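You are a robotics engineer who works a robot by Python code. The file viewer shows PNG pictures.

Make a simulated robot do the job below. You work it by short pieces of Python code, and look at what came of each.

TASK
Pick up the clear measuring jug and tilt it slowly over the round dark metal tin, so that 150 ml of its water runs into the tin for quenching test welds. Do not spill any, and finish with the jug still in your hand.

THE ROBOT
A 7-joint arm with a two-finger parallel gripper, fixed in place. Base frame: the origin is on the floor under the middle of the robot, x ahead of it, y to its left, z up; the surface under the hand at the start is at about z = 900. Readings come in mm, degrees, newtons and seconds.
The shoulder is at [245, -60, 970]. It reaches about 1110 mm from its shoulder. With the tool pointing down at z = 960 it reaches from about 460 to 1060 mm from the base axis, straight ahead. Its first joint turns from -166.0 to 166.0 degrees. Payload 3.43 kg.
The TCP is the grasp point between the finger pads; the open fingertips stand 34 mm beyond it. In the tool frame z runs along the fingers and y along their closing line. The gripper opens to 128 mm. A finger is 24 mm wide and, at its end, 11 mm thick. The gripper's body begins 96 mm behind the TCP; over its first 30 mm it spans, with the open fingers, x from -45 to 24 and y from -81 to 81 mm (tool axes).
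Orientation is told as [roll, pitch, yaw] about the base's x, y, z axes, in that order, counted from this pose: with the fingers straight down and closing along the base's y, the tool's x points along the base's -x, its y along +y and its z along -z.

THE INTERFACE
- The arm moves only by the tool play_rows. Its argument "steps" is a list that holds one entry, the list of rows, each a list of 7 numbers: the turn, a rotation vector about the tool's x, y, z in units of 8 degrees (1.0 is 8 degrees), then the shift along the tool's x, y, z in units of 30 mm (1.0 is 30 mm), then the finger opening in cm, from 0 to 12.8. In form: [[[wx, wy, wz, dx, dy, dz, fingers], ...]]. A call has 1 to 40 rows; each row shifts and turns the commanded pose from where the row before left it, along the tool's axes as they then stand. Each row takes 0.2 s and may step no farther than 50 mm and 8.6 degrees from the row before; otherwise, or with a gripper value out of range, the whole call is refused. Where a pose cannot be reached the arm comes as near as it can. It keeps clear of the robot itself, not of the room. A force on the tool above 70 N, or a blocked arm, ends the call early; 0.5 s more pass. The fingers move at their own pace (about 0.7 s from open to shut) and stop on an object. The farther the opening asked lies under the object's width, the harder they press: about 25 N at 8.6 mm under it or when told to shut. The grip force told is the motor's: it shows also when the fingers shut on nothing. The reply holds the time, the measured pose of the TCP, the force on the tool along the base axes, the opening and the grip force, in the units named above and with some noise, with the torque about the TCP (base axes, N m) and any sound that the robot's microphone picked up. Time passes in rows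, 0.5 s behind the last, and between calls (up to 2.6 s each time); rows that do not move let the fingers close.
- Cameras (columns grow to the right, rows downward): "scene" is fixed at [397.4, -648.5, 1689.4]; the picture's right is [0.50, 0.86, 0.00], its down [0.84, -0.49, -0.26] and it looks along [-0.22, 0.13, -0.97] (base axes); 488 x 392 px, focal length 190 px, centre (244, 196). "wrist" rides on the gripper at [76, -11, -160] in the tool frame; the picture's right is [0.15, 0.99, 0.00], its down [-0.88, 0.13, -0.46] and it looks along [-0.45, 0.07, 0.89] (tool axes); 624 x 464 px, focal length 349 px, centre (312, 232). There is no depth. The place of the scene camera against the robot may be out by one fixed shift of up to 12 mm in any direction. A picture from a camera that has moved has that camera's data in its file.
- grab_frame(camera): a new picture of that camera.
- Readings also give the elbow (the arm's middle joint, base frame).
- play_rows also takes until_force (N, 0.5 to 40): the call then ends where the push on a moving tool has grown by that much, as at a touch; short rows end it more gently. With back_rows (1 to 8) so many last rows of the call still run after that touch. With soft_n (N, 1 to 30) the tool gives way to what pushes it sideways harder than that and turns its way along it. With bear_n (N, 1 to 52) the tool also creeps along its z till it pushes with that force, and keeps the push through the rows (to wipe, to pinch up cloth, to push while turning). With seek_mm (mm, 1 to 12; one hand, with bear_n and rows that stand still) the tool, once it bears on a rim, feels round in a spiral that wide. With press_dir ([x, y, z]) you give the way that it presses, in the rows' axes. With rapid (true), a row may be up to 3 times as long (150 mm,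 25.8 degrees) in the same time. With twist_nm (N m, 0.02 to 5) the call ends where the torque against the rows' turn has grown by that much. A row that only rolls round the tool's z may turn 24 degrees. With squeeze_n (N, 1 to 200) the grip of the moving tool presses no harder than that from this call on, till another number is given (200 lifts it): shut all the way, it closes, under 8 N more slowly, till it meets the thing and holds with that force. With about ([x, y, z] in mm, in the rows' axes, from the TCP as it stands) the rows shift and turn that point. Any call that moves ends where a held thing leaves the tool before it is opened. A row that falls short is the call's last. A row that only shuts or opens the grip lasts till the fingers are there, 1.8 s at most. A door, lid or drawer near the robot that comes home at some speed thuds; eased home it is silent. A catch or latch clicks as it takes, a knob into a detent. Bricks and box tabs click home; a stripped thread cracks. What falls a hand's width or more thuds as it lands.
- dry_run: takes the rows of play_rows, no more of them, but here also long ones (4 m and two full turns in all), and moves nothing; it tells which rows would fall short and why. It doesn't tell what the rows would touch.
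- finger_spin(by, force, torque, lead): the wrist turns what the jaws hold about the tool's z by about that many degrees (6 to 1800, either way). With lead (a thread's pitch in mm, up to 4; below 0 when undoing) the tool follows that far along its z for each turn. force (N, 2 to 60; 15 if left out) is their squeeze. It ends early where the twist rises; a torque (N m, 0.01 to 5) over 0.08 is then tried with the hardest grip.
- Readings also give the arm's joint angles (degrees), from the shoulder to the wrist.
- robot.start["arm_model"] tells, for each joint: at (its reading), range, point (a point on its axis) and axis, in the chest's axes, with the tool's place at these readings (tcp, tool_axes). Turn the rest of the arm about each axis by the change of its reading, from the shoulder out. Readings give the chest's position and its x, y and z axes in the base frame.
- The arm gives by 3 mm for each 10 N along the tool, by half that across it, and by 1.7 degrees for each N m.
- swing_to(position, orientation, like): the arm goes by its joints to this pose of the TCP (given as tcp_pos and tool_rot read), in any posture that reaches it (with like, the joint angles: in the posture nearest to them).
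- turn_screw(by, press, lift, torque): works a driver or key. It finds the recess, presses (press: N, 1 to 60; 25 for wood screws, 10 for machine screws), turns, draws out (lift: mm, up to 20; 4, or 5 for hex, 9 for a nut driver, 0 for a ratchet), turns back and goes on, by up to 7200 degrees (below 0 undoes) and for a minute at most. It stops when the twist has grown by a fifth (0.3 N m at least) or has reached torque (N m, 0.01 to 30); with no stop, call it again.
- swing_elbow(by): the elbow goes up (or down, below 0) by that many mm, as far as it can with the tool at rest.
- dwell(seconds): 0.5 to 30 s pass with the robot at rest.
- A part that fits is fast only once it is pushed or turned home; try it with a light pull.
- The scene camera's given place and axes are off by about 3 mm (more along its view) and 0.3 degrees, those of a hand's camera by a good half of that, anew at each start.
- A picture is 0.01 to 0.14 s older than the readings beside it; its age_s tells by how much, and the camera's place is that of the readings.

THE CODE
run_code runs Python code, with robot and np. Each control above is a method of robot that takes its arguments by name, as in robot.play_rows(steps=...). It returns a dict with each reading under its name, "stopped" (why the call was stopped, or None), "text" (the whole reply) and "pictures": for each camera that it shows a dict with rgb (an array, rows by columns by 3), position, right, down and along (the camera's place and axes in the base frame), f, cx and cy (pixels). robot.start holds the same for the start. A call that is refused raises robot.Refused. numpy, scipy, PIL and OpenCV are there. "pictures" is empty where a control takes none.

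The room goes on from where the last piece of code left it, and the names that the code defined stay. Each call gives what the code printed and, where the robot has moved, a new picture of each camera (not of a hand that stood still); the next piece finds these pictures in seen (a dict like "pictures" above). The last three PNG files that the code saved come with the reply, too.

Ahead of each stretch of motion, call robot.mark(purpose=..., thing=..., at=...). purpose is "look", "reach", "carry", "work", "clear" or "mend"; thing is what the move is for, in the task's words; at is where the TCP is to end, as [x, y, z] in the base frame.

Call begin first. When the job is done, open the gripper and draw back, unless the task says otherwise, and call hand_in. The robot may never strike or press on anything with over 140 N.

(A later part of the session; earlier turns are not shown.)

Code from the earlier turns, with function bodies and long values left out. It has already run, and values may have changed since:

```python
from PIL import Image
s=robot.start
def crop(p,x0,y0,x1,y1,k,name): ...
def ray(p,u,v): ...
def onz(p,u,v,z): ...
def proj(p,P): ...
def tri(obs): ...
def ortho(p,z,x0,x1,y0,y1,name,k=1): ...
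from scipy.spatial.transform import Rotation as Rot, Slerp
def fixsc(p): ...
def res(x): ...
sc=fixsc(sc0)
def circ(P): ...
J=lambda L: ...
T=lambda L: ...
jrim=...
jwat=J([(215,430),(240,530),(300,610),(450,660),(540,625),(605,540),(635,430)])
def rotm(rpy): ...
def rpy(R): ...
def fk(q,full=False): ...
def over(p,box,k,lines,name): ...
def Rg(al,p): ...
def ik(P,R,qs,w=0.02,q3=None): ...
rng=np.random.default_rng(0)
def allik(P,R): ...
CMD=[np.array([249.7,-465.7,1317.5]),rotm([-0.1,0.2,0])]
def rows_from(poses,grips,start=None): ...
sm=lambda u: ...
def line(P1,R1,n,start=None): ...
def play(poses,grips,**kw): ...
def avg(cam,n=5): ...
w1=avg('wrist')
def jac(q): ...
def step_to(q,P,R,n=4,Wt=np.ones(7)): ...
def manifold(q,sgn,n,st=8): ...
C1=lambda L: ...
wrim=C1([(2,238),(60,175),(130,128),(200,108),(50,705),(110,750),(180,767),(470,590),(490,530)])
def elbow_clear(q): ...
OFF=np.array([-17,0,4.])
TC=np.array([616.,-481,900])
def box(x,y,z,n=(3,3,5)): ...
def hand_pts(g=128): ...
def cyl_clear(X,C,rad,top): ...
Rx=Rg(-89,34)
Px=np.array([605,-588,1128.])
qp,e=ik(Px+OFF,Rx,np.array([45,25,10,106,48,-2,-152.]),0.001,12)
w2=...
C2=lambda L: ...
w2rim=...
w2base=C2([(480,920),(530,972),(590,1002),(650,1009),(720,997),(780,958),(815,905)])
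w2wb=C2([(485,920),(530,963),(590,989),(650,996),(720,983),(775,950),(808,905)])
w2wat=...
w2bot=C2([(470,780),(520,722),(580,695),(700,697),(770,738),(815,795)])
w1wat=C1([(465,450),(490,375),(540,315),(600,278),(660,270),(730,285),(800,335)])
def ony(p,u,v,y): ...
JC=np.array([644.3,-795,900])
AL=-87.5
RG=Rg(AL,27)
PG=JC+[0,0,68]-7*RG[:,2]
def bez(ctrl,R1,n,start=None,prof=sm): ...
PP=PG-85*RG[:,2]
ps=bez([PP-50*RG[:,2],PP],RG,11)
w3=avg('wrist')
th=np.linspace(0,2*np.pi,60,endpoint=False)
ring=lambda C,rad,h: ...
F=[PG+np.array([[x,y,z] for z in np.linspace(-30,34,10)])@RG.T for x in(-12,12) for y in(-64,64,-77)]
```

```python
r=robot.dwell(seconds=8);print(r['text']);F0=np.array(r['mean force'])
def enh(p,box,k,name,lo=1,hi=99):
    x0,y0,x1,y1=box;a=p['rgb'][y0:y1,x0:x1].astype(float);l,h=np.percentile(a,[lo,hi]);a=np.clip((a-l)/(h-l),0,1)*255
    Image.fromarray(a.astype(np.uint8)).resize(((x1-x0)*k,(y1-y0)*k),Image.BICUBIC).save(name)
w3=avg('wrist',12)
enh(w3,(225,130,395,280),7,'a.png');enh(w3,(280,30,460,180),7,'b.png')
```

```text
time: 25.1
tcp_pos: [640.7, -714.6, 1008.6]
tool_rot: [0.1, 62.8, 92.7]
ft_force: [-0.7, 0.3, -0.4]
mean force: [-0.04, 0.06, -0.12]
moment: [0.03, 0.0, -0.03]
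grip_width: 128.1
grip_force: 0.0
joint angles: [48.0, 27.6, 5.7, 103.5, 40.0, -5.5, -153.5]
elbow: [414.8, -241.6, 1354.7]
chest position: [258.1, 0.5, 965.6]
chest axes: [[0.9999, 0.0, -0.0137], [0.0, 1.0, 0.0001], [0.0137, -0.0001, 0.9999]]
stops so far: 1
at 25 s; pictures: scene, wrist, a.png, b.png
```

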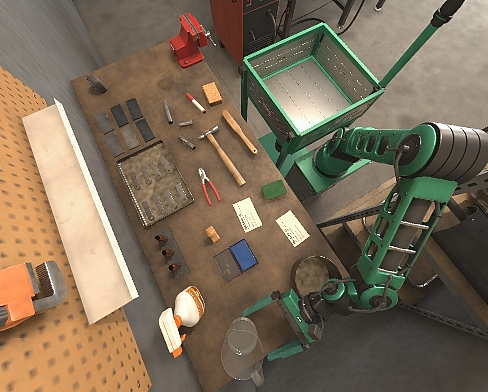

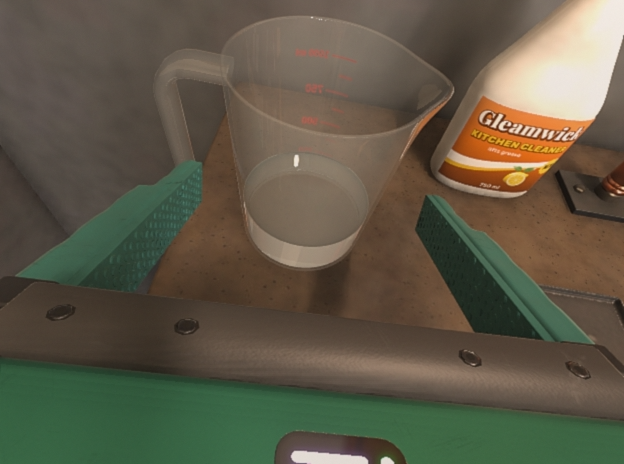

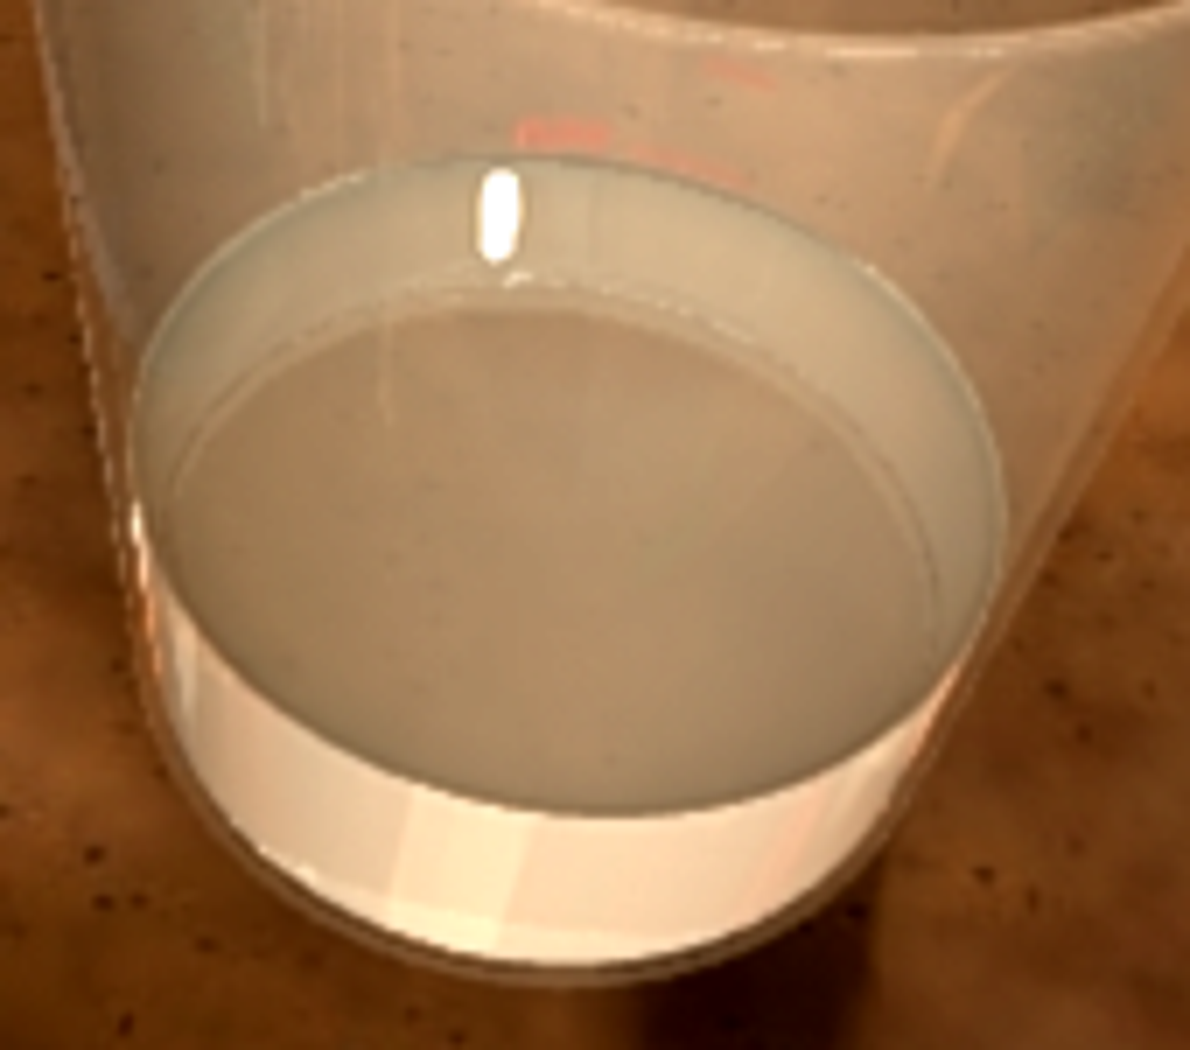

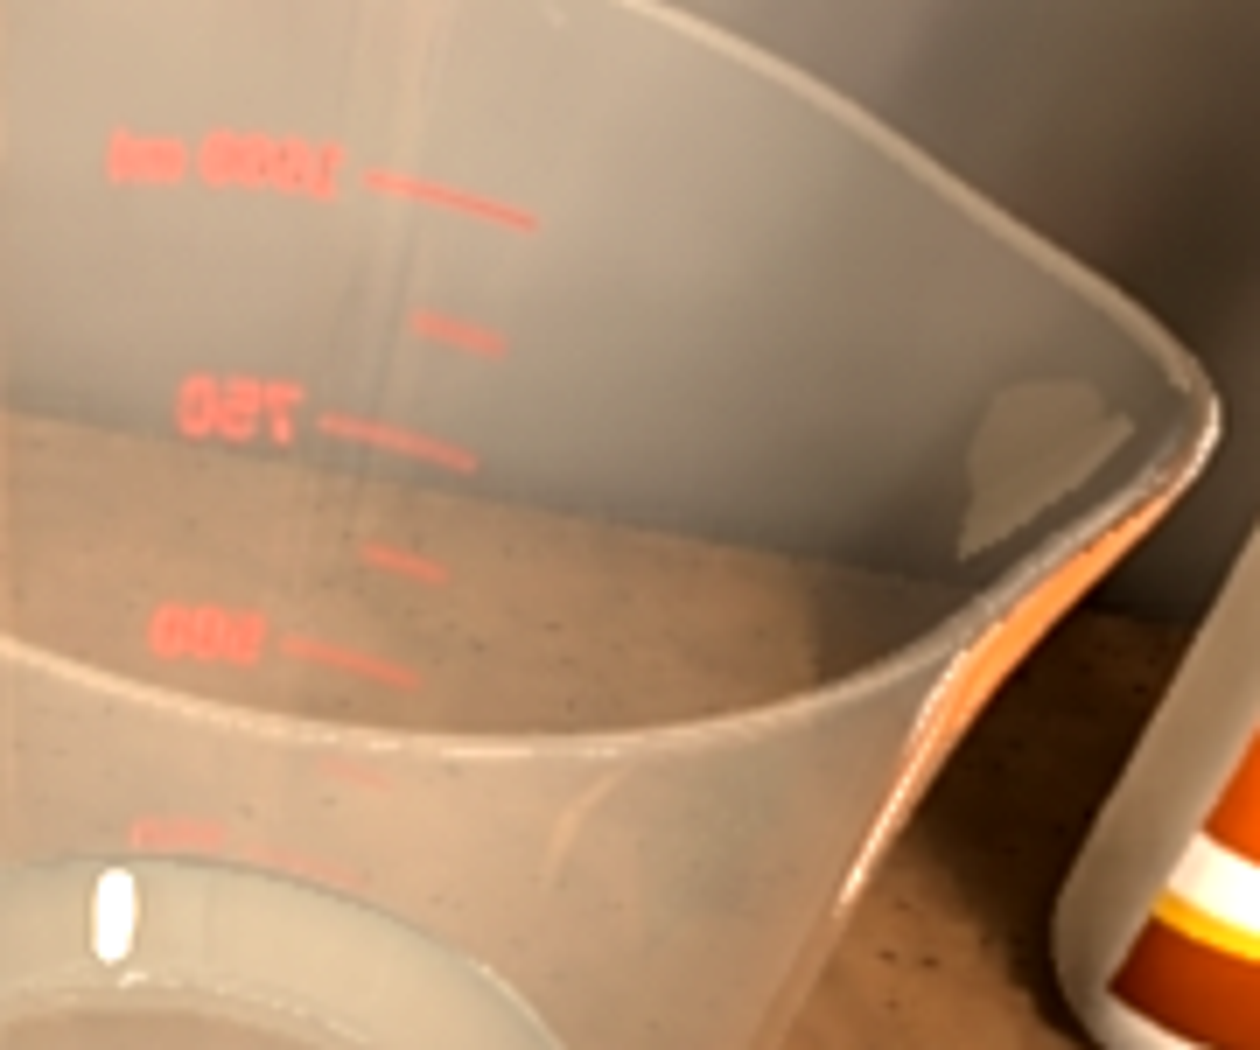

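```python
from scipy.optimize import brentq
A3=lambda L:[(225+a/7,130+b/7) for a,b in L];B3=lambda L:[(280+a/7,30+b/7) for a,b in L]
w3wat=A3([(133,430),(160,320),(230,240),(330,185),(430,158),(530,153),(640,168),(760,208),(870,270),(960,370),(1003,500),(985,615),(920,705),(830,770),(720,808),(610,817),(500,808),(400,780),(290,720),(200,635),(150,545)])
w3rim=[(120+a/3,b/3) for a,b in[(569,52),(465,58),(390,78),(330,125),(308,200),(345,278),(420,340),(520,385)]]+B3([(0,642),(190,710),(380,742),(600,745),(640,2),(800,78)])
w3lo=A3([(260,850),(310,885),(400,922),(500,945)])
w3far=A3([(180,490),(220,410),(290,345),(390,297),(520,278),(640,295),(760,345),(860,430),(920,530),(938,620)])
for z in(1043,1045,1047):print(z,circ([onz(w3,*q,z) for q in w3rim]),circ([onz(w2,*q,z) for q in w2rim]),circ([onz(w1,*q,z) for q in wrim]))
for z in(935,937,939):print(z,circ([onz(w3,*q,z) for q in w3wat]),circ([onz(w2,*q,z) for q in w2wat]))
for z in(904,907,910):print(z,circ([onz(w3,*q,z) for q in w3far+w3lo]))
rin=lambda h:49.8+(h-37)*(58.1-49.8)/108
def oncone(p,u,v,t=2.0):
    f=lambda h:np.linalg.norm(onz(p,u,v,900+h)[:2]-JC[:2])-rin(h)-t
    hs=np.arange(0,150,.1);vals=np.array([f(h) for h in hs]);return hs[np.argmax(vals<0)]
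mk={1000:(450,200),875:(460,335),750:(400,440),625:(405,565),500:(355,660),375:(357,775),250:(305,862)}
for V,q in mk.items():
    h=oncone(w3,*B3([q])[0]);hh=np.linspace(37,h,100);print(V,round(h,1),'vol from 37:',round(np.trapezoid(np.pi*rin(hh)**2,hh)/1000,1) if hasattr(np,'trapezoid') else round(np.trapz(np.pi*rin(hh)**2,hh)/1000,1))
sp=B3([(900,155),(1000,228),(1100,295),(1160,342),(1195,380),(1213,420),(1195,462),(1130,510),(1050,565),(980,618),(900,668),(800,712)])
for q in sp:
    X=onz(w3,*q,1045)-JC;print(round(np.degrees(np.arctan2(X[1],X[0]))%360,1),round(np.hypot(*X[:2]),1))
print([ (ony(w3,*q,-797)-JC).round(1) for q in B3([(1222,425),(1150,530),(1060,615),(980,720),(900,850),(850,925),(785,1045)])])
```

```text
1043 (array([ 644.1, -798.7,   59.9]), np.float64(0.6)) (array([ 644.3, -797.3,   59.4]), np.float64(0.8)) (array([ 645.8, -796.8,   59.7]), np.float64(0.6))
1045 (array([ 644.1, -795. ,   58.8]), np.float64(0.6)) (array([ 644. , -794.7,   58.9]), np.float64(0.8)) (array([ 644.3, -795.2,   59.3]), np.float64(0.6))
1047 (array([ 644.2, -791.3,   57.6]), np.float64(0.6)) (array([ 643.8, -792.2,   58.4]), np.float64(0.8)) (array([ 642.9, -793.5,   59. ]), np.float64(0.6))
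935 (array([ 644.3, -797.3,   50.9]), np.float64(0.8)) (array([ 644.7, -796.7,   49.9]), np.float64(1.1))
937 (array([ 644.4, -795.5,   50.4]), np.float64(0.8)) (array([ 644.5, -795. ,   49.6]), np.float64(1.1))
939 (array([ 644.4, -793.7,   49.9]), np.float64(0.8)) (array([ 644.3, -793.2,   49.3]), np.float64(1.1))
904 (array([ 643.9, -801.8,   53. ]), np.float64(3.5))
907 (array([ 644. , -799.4,   52.3]), np.float64(3.5))
910 (array([ 644. , -796.9,   51.7]), np.float64(3.4))
1000 121.9 vol from 37: 751.9
875 109.0 vol from 37: 625.6
750 96.0 vol from 37: 502.8
625 81.9 vol from 37: 374.6
500 68.4 vol from 37: 256.7
375 53.3 vol from 37: 130.2
250 38.5 vol from 37: 11.7
216.5 58.2
204.5 60.7
195.1 65.6
189.4 68.8
185.1 70.6
180.6 71.1
175.0 69.0
166.9 64.2
156.7 60.2
146.9 58.8
137.1 58.5
127.1 58.8
[array([-72.5,  -2. , 144. ]), array([-71. ,  -2. , 133.8]), array([-67.1,  -2. , 124.3]), array([-64.6,  -2. , 112.3]), array([-62.9,  -2. ,  96.1]), array([-61.4,  -2. ,  85.9]), array([-60.4,  -2. ,  68.2])]
at 25 s; pictures: none, as the robot has not moved
```

```python
PG=JC+[0.8,0,69]-10*RG[:,2]
ps=line(PG,RG,9)
robot.mark(purpose='reach',thing='clear measuring jug',at=[float(x) for x in PG])
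r=play(ps+[ps[-1]]*5,[128]*9+[116,106,94,94,94])
w4=avg('wrist');s4=avg('scene')
over(w4,(0,0,624,464),2,[ring(JC,59,145),ring(JC,47.7,0),ring(JC,49.8,37)],'a.png');crop(s4,200,250,350,392,6,'b.png')
```

```text
time: 28.5
tcp_pos: [644.3, -785.6, 973.5]
tool_rot: [0.1, 62.8, 92.7]
ft_force: [-1.0, 0.2, 0.2]
mean force: [-1.07, -0.43, 0.44]
moment: [0.02, -0.08, -0.01]
grip_width: 117.6
grip_force: 24.3
joint angles: [51.8, 35.9, 4.4, 94.0, 35.6, -6.4, -157.0]
elbow: [433.8, -292.8, 1317.8]
joints allow a turn about the tool's z of: [350.0, -20.0]
chest position: [258.1, 0.5, 965.6]
chest axes: [[0.9999, 0.0, -0.0137], [0.0, 1.0, 0.0001], [0.0137, -0.0001, 0.9999]]
stops so far: 1
err [-0.41  0.5  -0.04] [0.2  0.05 0.11]
at 29 s; pictures: scene, wrist, a.png, b.png
```

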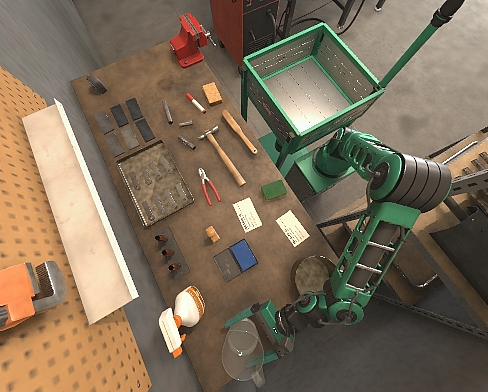

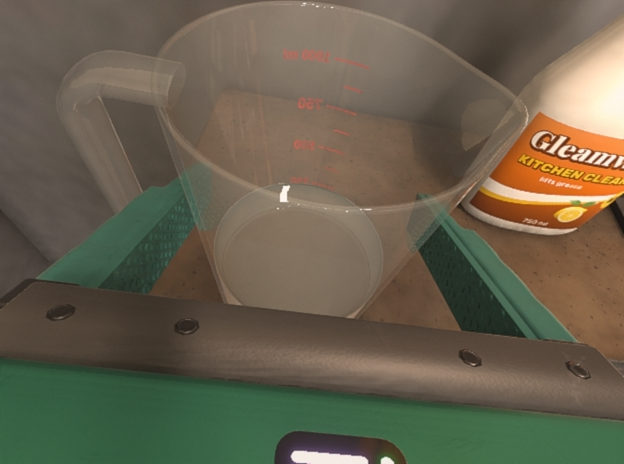

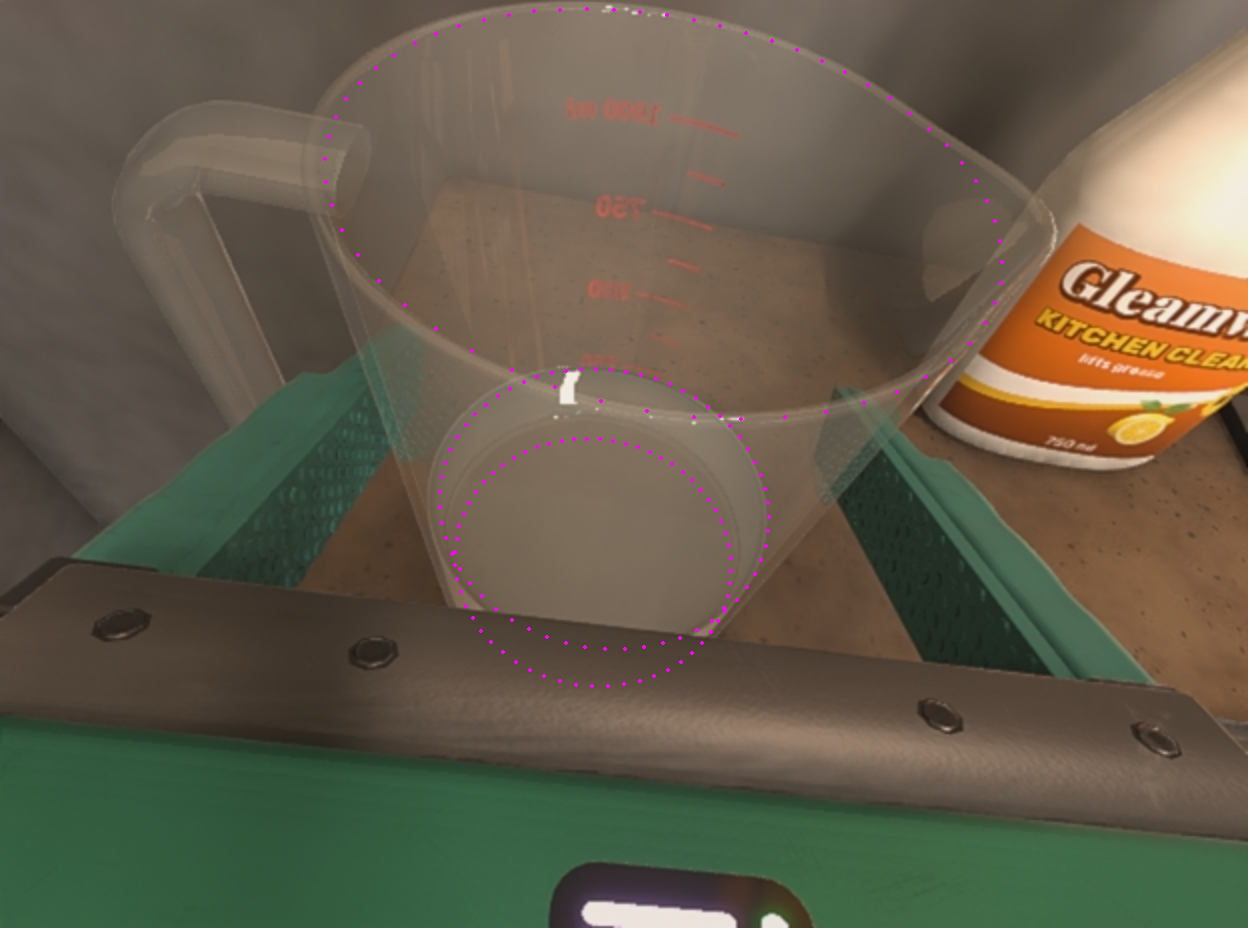

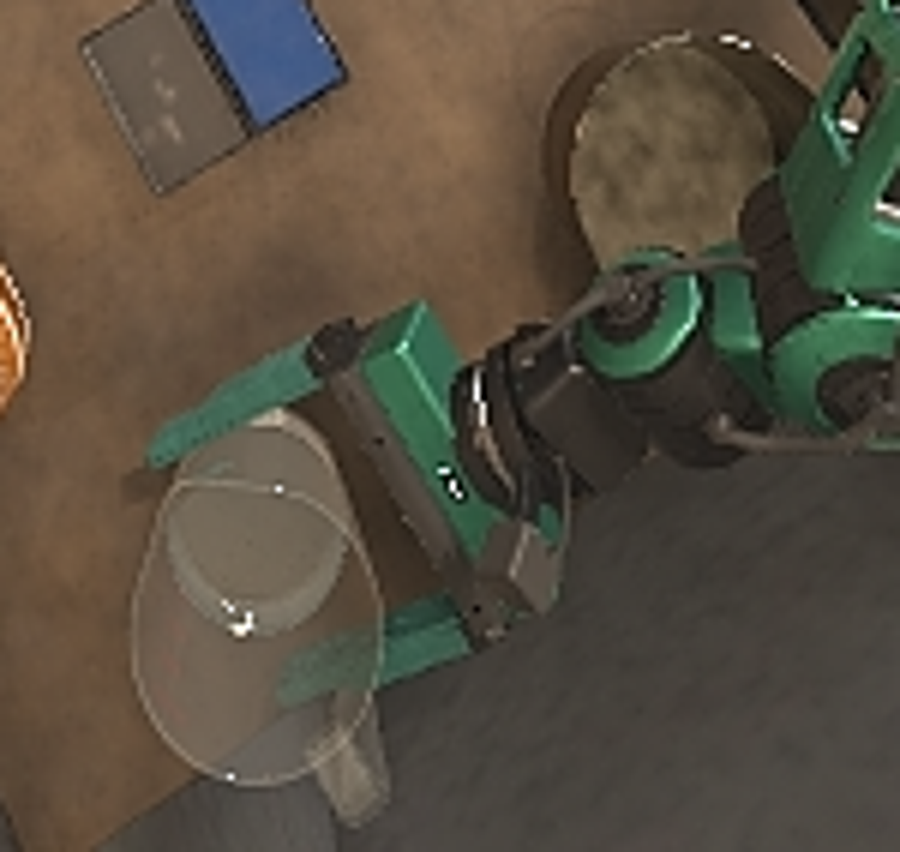

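```python
GR=94
qg=np.array(r['joint angles'])
def Rj(al,tilt):
    # jug frame: x spout, z up; al = heading of the hand
    return Rot.from_euler('z',al-90,degrees=True).as_matrix()@Rot.from_euler('y',tilt,degrees=True).as_matrix()
def rjug(phi,h,t=0,h0=100):
    return rin(h)+t+12.2*np.exp(-(np.degrees(phi)/17.)**2)*np.clip((h-h0)/(145-h0),0,1)**(1.5 if h0>0 else 1)
ph=np.linspace(-np.pi,np.pi,72,endpoint=False)
def jring(h,t=0,h0=100):
    rr=rjug(ph,h,t,h0);return np.stack([rr*np.cos(ph),rr*np.sin(ph),0*ph+h],1)
g=np.mgrid[-60:72:1.,-60:60:1.,4.5:145:1.].reshape(3,-1).T+rng.uniform(-.5,.5,(132*120*141,3))*[1,1,0]
VOX={k:g[np.hypot(g[:,0],g[:,1])<(rin(g[:,2]) if k is None else rjug(np.arctan2(g[:,1],g[:,0]),g[:,2],0,k))] for k in(None,100,0)}
print('V(37)',(VOX[100][:,2]<37).sum()/1000)
def cap(t,k=100,lip=70.3,head=0):
    n=np.array([-np.sin(np.radians(t)),0,np.cos(np.radians(t))]);return (VOX[k]@n<n@[lip,0,145]+head).sum()/1000
for t in range(54,82,2):print(t,cap(t),cap(t,0),cap(t,None,58.1))
# jug in tool frame
JP=RG.T@(JC+[2.5,0,0]-PG);JR=RG.T@Rj(AL,0)
LIP=np.array([71.5,0,145])
def tool_for(lip,al,tilt):
    Rjj=Rj(al,tilt);R=Rjj@JR.T;return lip-Rjj@LIP-R@JP,R
JUGP=np.concatenate([jring(h,2,0) for h in np.linspace(0,145,15)])
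def clr(P,R):
    return round(cyl_clear(P+hand_pts(118)@R.T,TC,80,990)),round(cyl_clear(P+(JP+JUGP@JR.T)@R.T,TC,80,990))
dq=fk(qg)[0]-PG;print(dq)
for al in(-87.5,-75,-65,-55):
    sd=Rj(al,0)[:,0];q=qg.copy();print('heading',al)
    cur=(PG,RG)
    for lip,t in[(TC-35*sd+[0,0,250],15),(TC-30*sd+[0,0,160],50),(TC-28*sd+[0,0,140],62),(TC-28*sd+[0,0,132],75)]:
        nx=tool_for(lip,al,t);ec=[]
        for P_,R_ in line(*nx,8,cur):q=step_to(q,P_+dq,R_,2);ec.append(elbow_clear(q))
        cur=nx;print('  ',t,nx[0].round(0),q.round(0),round(min(ec)),clr(*nx))
```

```text
V(37) 244.213
54 371.281 390.332 504.796
56 325.17 344.091 459.367
58 281.147 299.897 414.391
60 239.47 258.013 370.443
62 200.424 218.692 327.875
64 163.976 181.835 287.104
66 130.588 147.899 248.124
68 100.429 116.932 211.185
70 73.481 88.8 176.32
72 50.087 63.81 143.689
74 30.522 42.32 113.356
76 15.189 24.391 85.547
78 4.767 10.522 60.54
80 0.23 1.623 38.383
[-14.08   0.57   7.28]
heading -87.5
   15 [ 736. -467. 1099.] [  29.   15.   18.  112.   61.    6. -131.] 103 (64, 29)
   50 [ 745. -466. 1068.] [ 33.  14.  19. 125.  54. -17. -91.] 105 (17, 34)
   62 [ 739. -467. 1068.] [ 33.  15.  18. 129.  55. -25. -77.] 110 (15, 30)
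   75 [ 731. -467. 1081.] [ 33.  15.  18. 132.  58. -33. -62.] 110 (22, 36)
heading -75
   15 [ 730. -441. 1099.] [  34.    7.   20.  121.   48.   -0. -135.] 131 (64, 29)
   50 [ 739. -439. 1068.] [  38.    7.   18.  132.   37.  -25. -101.] 148 (17, 34)
   62 [ 733. -440. 1068.] [ 39.   8.  17. 135.  35. -35. -89.] 146 (15, 30)
   75 [ 725. -443. 1081.] [ 40.   8.  16. 138.  35. -43. -77.] 146 (22, 36)
heading -65
   15 [ 722. -422. 1099.] [  39.    1.   19.  127.   34.   -5. -141.] 146 (64, 29)
   50 [ 730. -418. 1068.] [  44.    2.   15.  137.   17.  -30. -114.] 174 (17, 34)
   62 [ 724. -421. 1068.] [  46.    3.   13.  139.   10.  -39. -108.] 171 (15, 30)
   75 [ 717. -424. 1081.] [  49.    3.   11.  141.    2.  -48. -102.] 171 (22, 36)
heading -55
   15 [ 710. -404. 1099.] [  45.   -5.   17.  132.   17.   -9. -150.] 162 (64, 29)
   50 [ 717. -399. 1068.] [  50.   -1.    9.  140.   -8.  -32. -133.] 189 (17, 34)
   62 [ 712. -403. 1068.] [  53.    1.    6.  142.  -20.  -39. -132.] 187 (15, 30)
   75 [ 705. -408. 1081.] [  57.    4.    3.  143.  -35.  -44. -133.] 187 (22, 36)
at 29 s; pictures: none, as the robot has not moved
```

```python
ALP=-80;sd=Rj(ALP,0)[:,0]
Pover,Rover=tool_for(TC-32*sd+[0,0,185],ALP,40)
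robot.mark(purpose='carry',thing='clear measuring jug',at=[float(x) for x in Pover])
r=play(line(PG+[2,2,40],RG,6),GR)
WT=[]
def weigh(sec,tag):
    r=robot.dwell(seconds=sec);WT.append((tag,r['time'],sec,*r['mean force']));print('weigh',tag,r['time'],r['mean force'],r['moment'],r['grip_width'],r['grip_force'],r['tool_rot'],[l for l in r['text'].split('\n') if 'sound' in l or 'heard' in l]);return r
r=weigh(8,'lifted')
w5=avg('wrist',8)
def jugworld(X,P=None,R=None):
    P=CMD[0] if P is None else P;R=CMD[1] if R is None else R
    return P+(JP+X@JR.T)@R.T
over(w5,(0,0,624,330),2,[jugworld(jring(145,1)),jugworld(jring(37))],'a.png')
```

```text
time: 30.0
tcp_pos: [645.9, -784.1, 1013.1]
tool_rot: [0.3, 62.7, 92.8]
ft_force: [0.2, -0.7, -3.3]
moment: [0.03, 0.05, 0.0]
grip_width: 117.6
grip_force: 25.4
joint angles: [51.1, 33.1, 3.7, 92.2, 35.3, -2.3, -159.2]
elbow: [424.9, -279.2, 1328.1]
joints allow a turn about the tool's z of: [360.0, -20.0]
chest position: [258.2, 0.4, 965.5]
chest axes: [[0.9999, 0.0, -0.0138], [0.0, 1.0, 0.0002], [0.0138, -0.0002, 0.9999]]
stops so far: 1
err [-0.81 -0.   -0.44] [0.29 0.15 0.03]
weigh lifted 38.0 [0.03, 0.05, -4.09] [0.03, 0.03, 0.0] 117.6 24.6 [0.3, 62.7, 92.8] []
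at 38 s; pictures: scene, wrist, a.png
```

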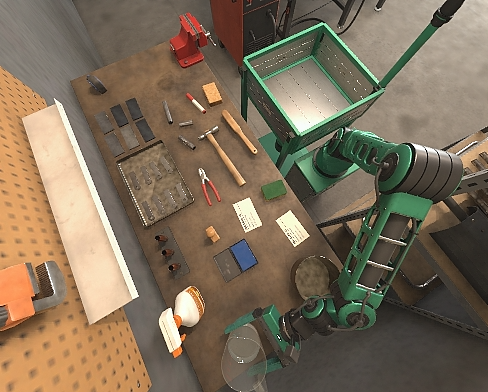

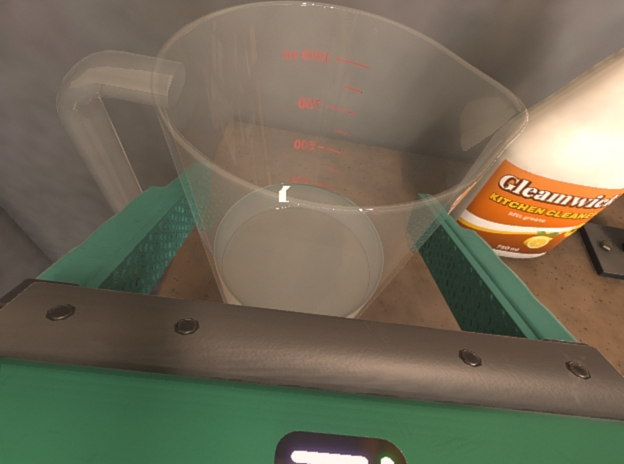

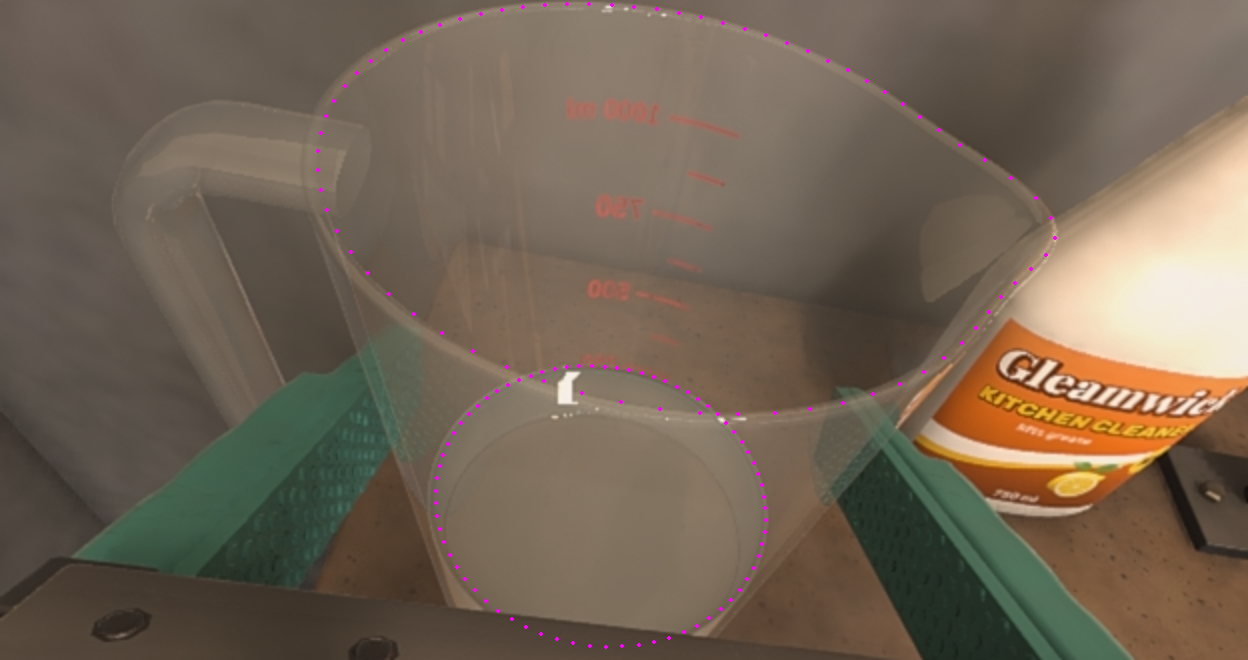

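```python
Pov,Rov=tool_for(TC-45*sd+[0,0,262],ALP,0)
ps=bez([CMD[0]+[15,20,70],Pov+[-5,-140,8],Pov],Rov,20)
q=np.array(r['joint angles']);out=[]
for P_,R_ in ps:
    q=step_to(q,P_+dq,R_,2);out.append([*clr(P_,R_),round(elbow_clear(q))])
out=np.array(out);print(out.T,q.round(0),Pov)
dr=robot.dry_run(steps=[rows_from(ps,GR)])['text'];print(dr)
if out[:,:2].min()>=20 and out[:,2].min()>95 and 'every row' in dr:
    robot.mark(purpose='carry',thing='clear measuring jug',at=[float(x) for x in Pov])
    r=play(ps,GR)
    w6=avg('wrist');s6=avg('scene')
    over(w6,(0,0,624,464),2,[jugworld(jring(145,1)),ring(TC,78.6,89),ring(TC,73.8,1)],'a.png')
```

```text
[[ 63  67  73  81  90  96  98  97  94  95  99 101  90  80  76  76  76  75  75  74]
 [180 179 176 172 164 153 139 121 101  79  58  41  31  29  29  29  28  28  27  27]
 [192 191 189 186 183 178 173 166 158 148 137 126 116 109 105 104 105 106 108 108]] [  27.   14.   17.  115.   61.    7. -146.] [ 727.5  -452.22 1090.54]
every row is in reach
time: 42.6
tcp_pos: [727.5, -451.1, 1091.4]
tool_rot: [0.6, 63.1, 100.5]
ft_force: [-0.4, -1.1, -4.7]
moment: [0.04, 0.03, 0.03]
grip_width: 117.6
grip_force: 25.0
joint angles: [25.6, 13.0, 15.4, 115.0, 60.2, 7.1, -145.5]
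elbow: [377.8, -111.7, 1404.9]
joints allow a turn about the tool's z of: [320.0, -20.0]
chest position: [258.2, 0.5, 965.5]
chest axes: [[0.9999, 0.0, -0.0139], [0.0, 1.0, 0.0001], [0.0139, -0.0001, 0.9999]]
stops so far: 1
err [0.   1.12 0.86] [-0.15  0.25 -0.03]
at 43 s; pictures: scene, wrist, a.png
```

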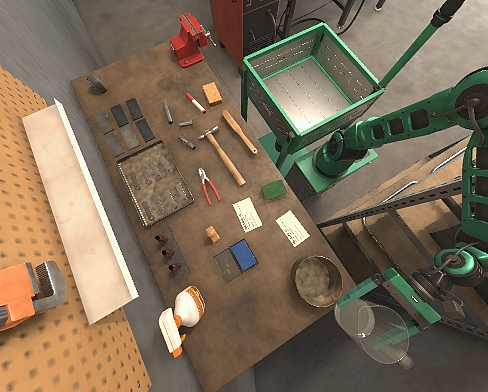

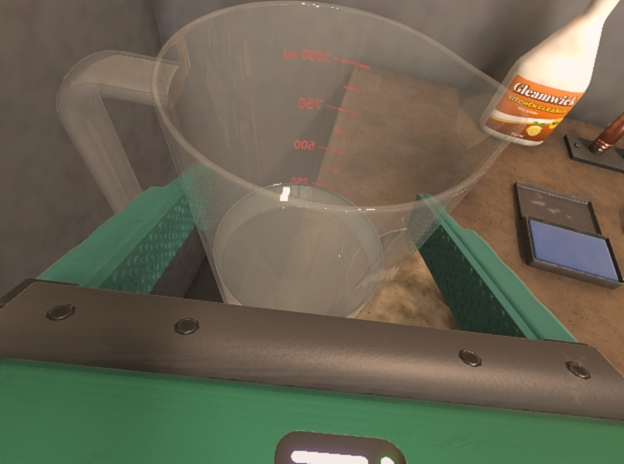

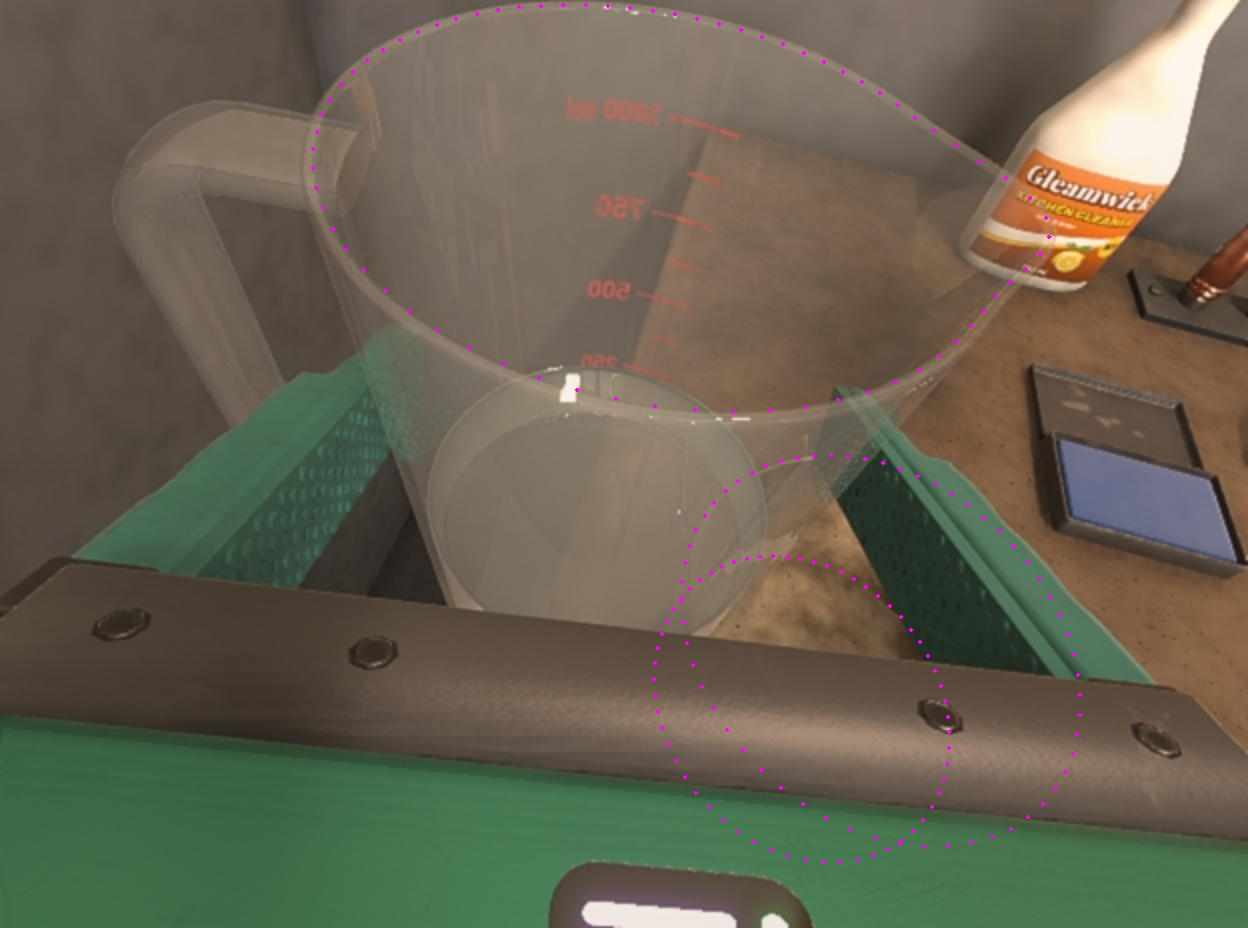

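```python
from scipy.interpolate import PchipInterpolator
dS=PchipInterpolator([0,30,52,60,85],[45,39,34,33,33])
for t in(0,10,20,30,40,50,55,60,65,70,75,80):
    for z in range(100,280):
        if min(clr(*tool_for(TC-dS(t)*sd+[0,0,z],ALP,t)))>=17:break
    print(t,z,end=' | ')
zS=PchipInterpolator([0,15,30,42,52,60,70,80],[262,244,212,180,157,144,131,122])
pour=lambda t:tool_for(TC-float(dS(t))*sd+[0,0,float(zS(t))],ALP,t)
TILT=[0.]
def tiltposes(t1,n):return [pour(TILT[0]+(t1-TILT[0])*sm(i/n)) for i in range(1,n+1)]
ps=tiltposes(52,40)
q=np.array(r['joint angles']);out=[]
for P_,R_ in ps+[pour(t) for t in range(54,80,3)]:
    q=step_to(q,P_+dq,R_,2);out.append([*clr(P_,R_),round(elbow_clear(q))])
out=np.array(out);print('\n',out.T,q.round(0))
dr=robot.dry_run(steps=[rows_from([pour(t) for t in range(3,81,3)],GR)])['text'];print(dr)
if out[:,:2].min()>=14 and out[:,2].min()>95 and 'every row' in dr:
    robot.mark(purpose='work',thing='clear measuring jug',at=[float(x) for x in pour(69)[0]])
    r=play(ps,GR);TILT[0]=52
    r=weigh(10,'52')
    w7=avg('wrist',8);s7=avg('scene')
    over(w7,(0,0,624,464),2,[jugworld(jring(145,1)),ring(TC,78.6,89),ring(TC,73.8,1)],'a.png');crop(s7,280,230,440,370,7,'b.png')
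```

```text
0 252 | 10 242 | 20 200 | 30 193 | 40 176 | 50 157 | 55 149 | 60 142 | 65 136 | 70 131 | 75 125 | 80 120 | 
 [[ 74  74  74  73  72  72  71  69  68  66  65  63  61  59  57  54  51  48  45  42  38  35  33  30  28  26  24  24  23  22  22  21  21  21  20  20  20  19  19
   19  19  19  18  18  17  17  18  18  18]
 [ 27  27  27  26  26  26  25  25  24  24  25  25  27  29  31  33  36  39  40  42  43  45  45  45  45  44  43  42  42  41  40  39  38  38  37  36  36  36  36
   36  35  34  33  32  32  31  30  30  31]
 [107 108 108 109 110 111 112 113 115 116 118 119 121 122 124 125 126 127 128 129 130 130 130 131 131 130 130 130 130 130 129 129 129 129 128 128 128 128 128
  128 128 128 127 127 126 125 124 122 121]] [ 33.  12.  14. 136.  48. -42. -64.]
every row is in reach
time: 51.2
tcp_pos: [745.0, -449.6, 1066.7]
tool_rot: [-70.4, 33.2, 42.8]
ft_force: [0.4, 0.7, -4.4]
moment: [0.02, 0.06, 0.02]
grip_width: 117.6
grip_force: 24.7
joint angles: [34.0, 10.3, 17.0, 129.7, 44.4, -23.5, -93.0]
elbow: [353.9, -116.5, 1408.8]
joints allow a turn about the tool's z of: [260.0, -80.0]
chest position: [258.2, 0.5, 965.5]
chest axes: [[0.9999, 0.0, -0.0138], [0.0, 1.0, 0.0001], [0.0138, -0.0001, 0.9999]]
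stops so far: 1
err [-0.7  -0.59 -1.31] [ 0.09 -0.01 -0.13]
weigh 52 61.3 [-0.07, -0.08, -4.08] [0.01, 0.06, 0.01] 117.6 24.8 [-70.4, 33.2, 42.8] []
at 61 s; pictures: scene, wrist, a.png, b.png
```

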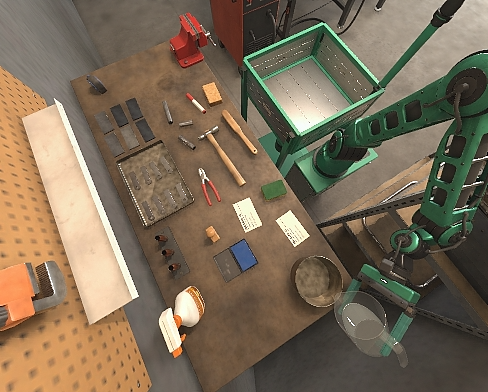

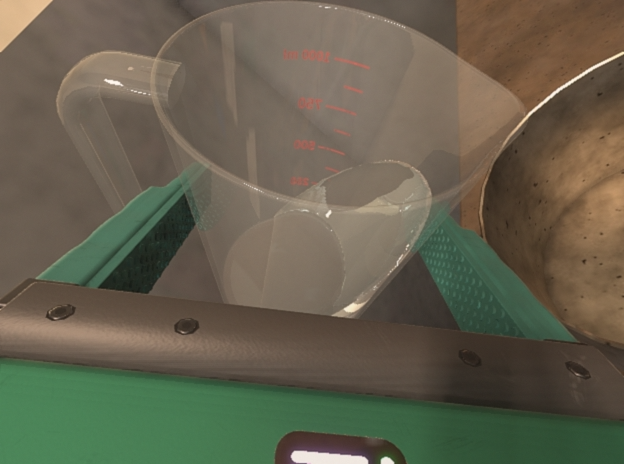

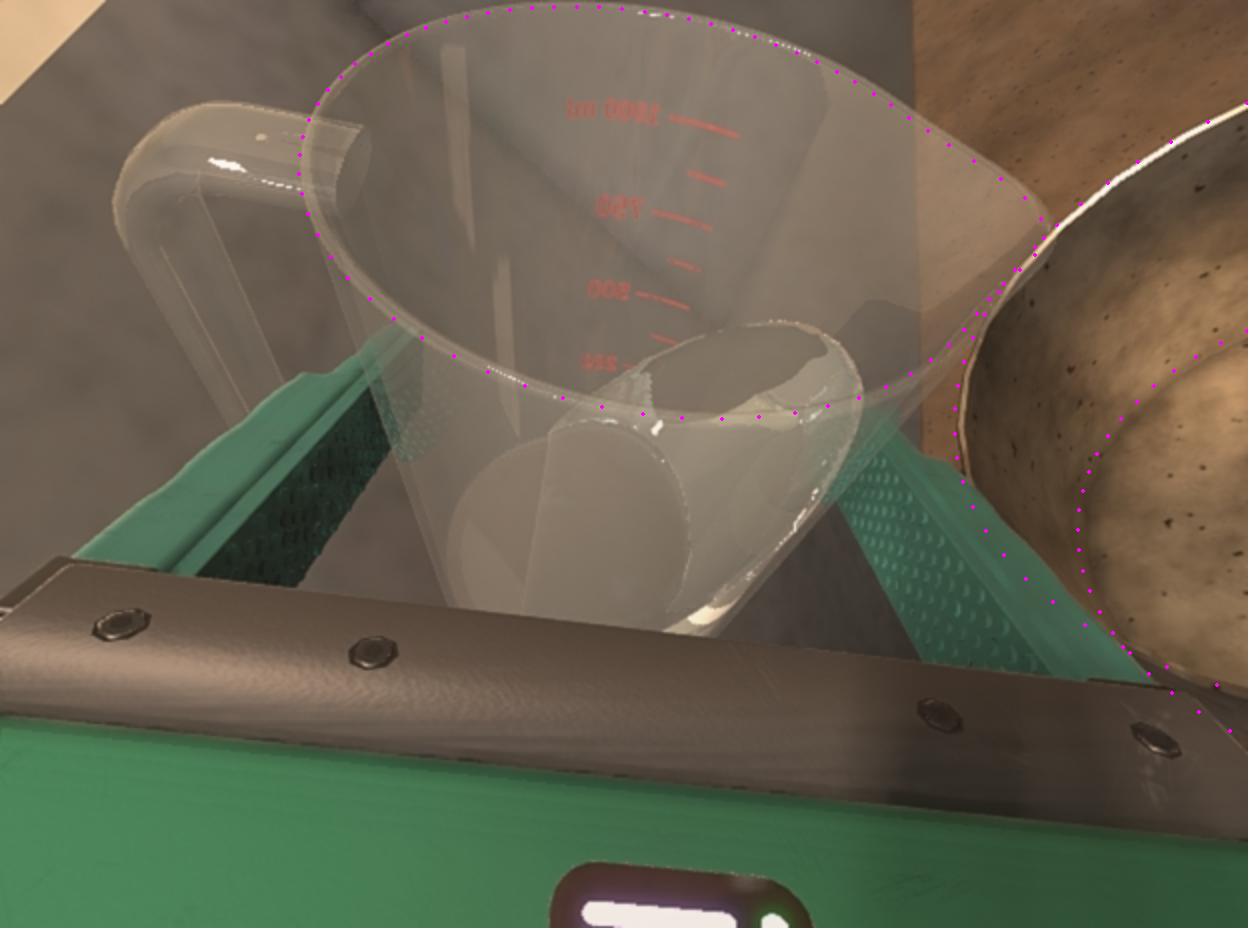

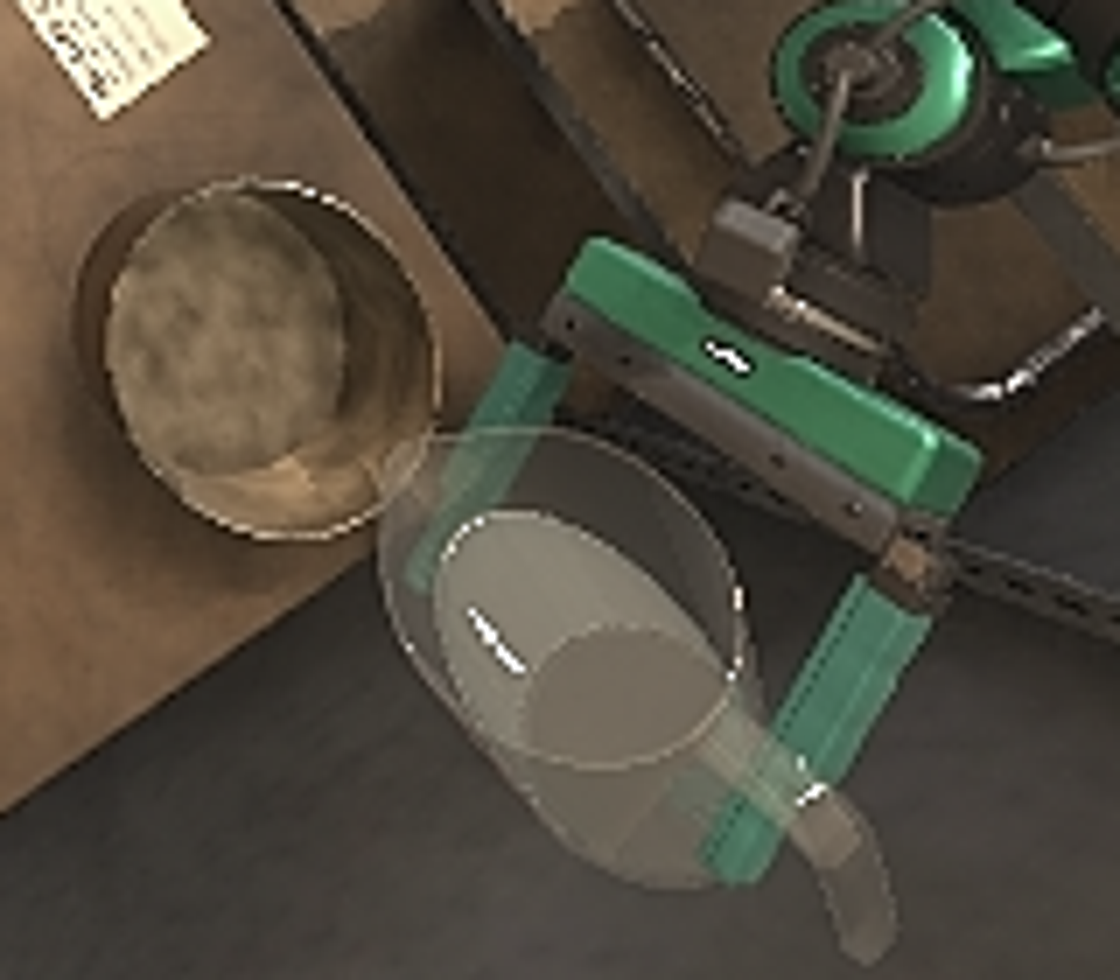

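```python
def cam_in_jug(w,P,R):
    Rjw=R@JR;o=P+R@JP;p=dict(w);p['position']=Rjw.T@(w['position']-o)
    for k in('right','down','along'):p[k]=Rjw.T@w[k]
    return p
cj=cam_in_jug(w7,*CMD)
H=lambda L:[(a/2,b/2) for a,b in L]
enh(w7,(210,140,450,330),5,'a.png');enh(w6,(200,170,400,330),6,'b.png')
def level(V,t):
    n=np.array([-np.sin(np.radians(t)),0,np.cos(np.radians(t))]);return n,np.partition(VOX[None]@n,int(V*1000))[int(V*1000)]
ph2=np.linspace(-np.pi,np.pi,720)
def outline(n,c,ph=ph2):
    k=(58.1-49.8)/108;r0=49.8-37*k;m=n[0]*np.cos(ph)+n[1]*np.sin(ph)
    h=(c-r0*m)/(n[2]+k*m);ok=(h>4)&(h<146);X=np.stack([rin(h)*np.cos(ph),rin(h)*np.sin(ph),h],1)[ok]
    if abs(n[0])>.1:
        y=np.linspace(-47,47,len(ph)//3);x=(c-4*n[2]-n[1]*y)/n[0];B=np.stack([x,y,0*y+4],1);X=np.concatenate([X,B[np.hypot(x,y)<47]])
    return X
over(cj,(130,0,560,330),3,[outline(*level(245,52),ph),jring(4),jring(145,1)],'c.png')
```

```text
at 61 s; pictures: a.png, b.png, c.png
```

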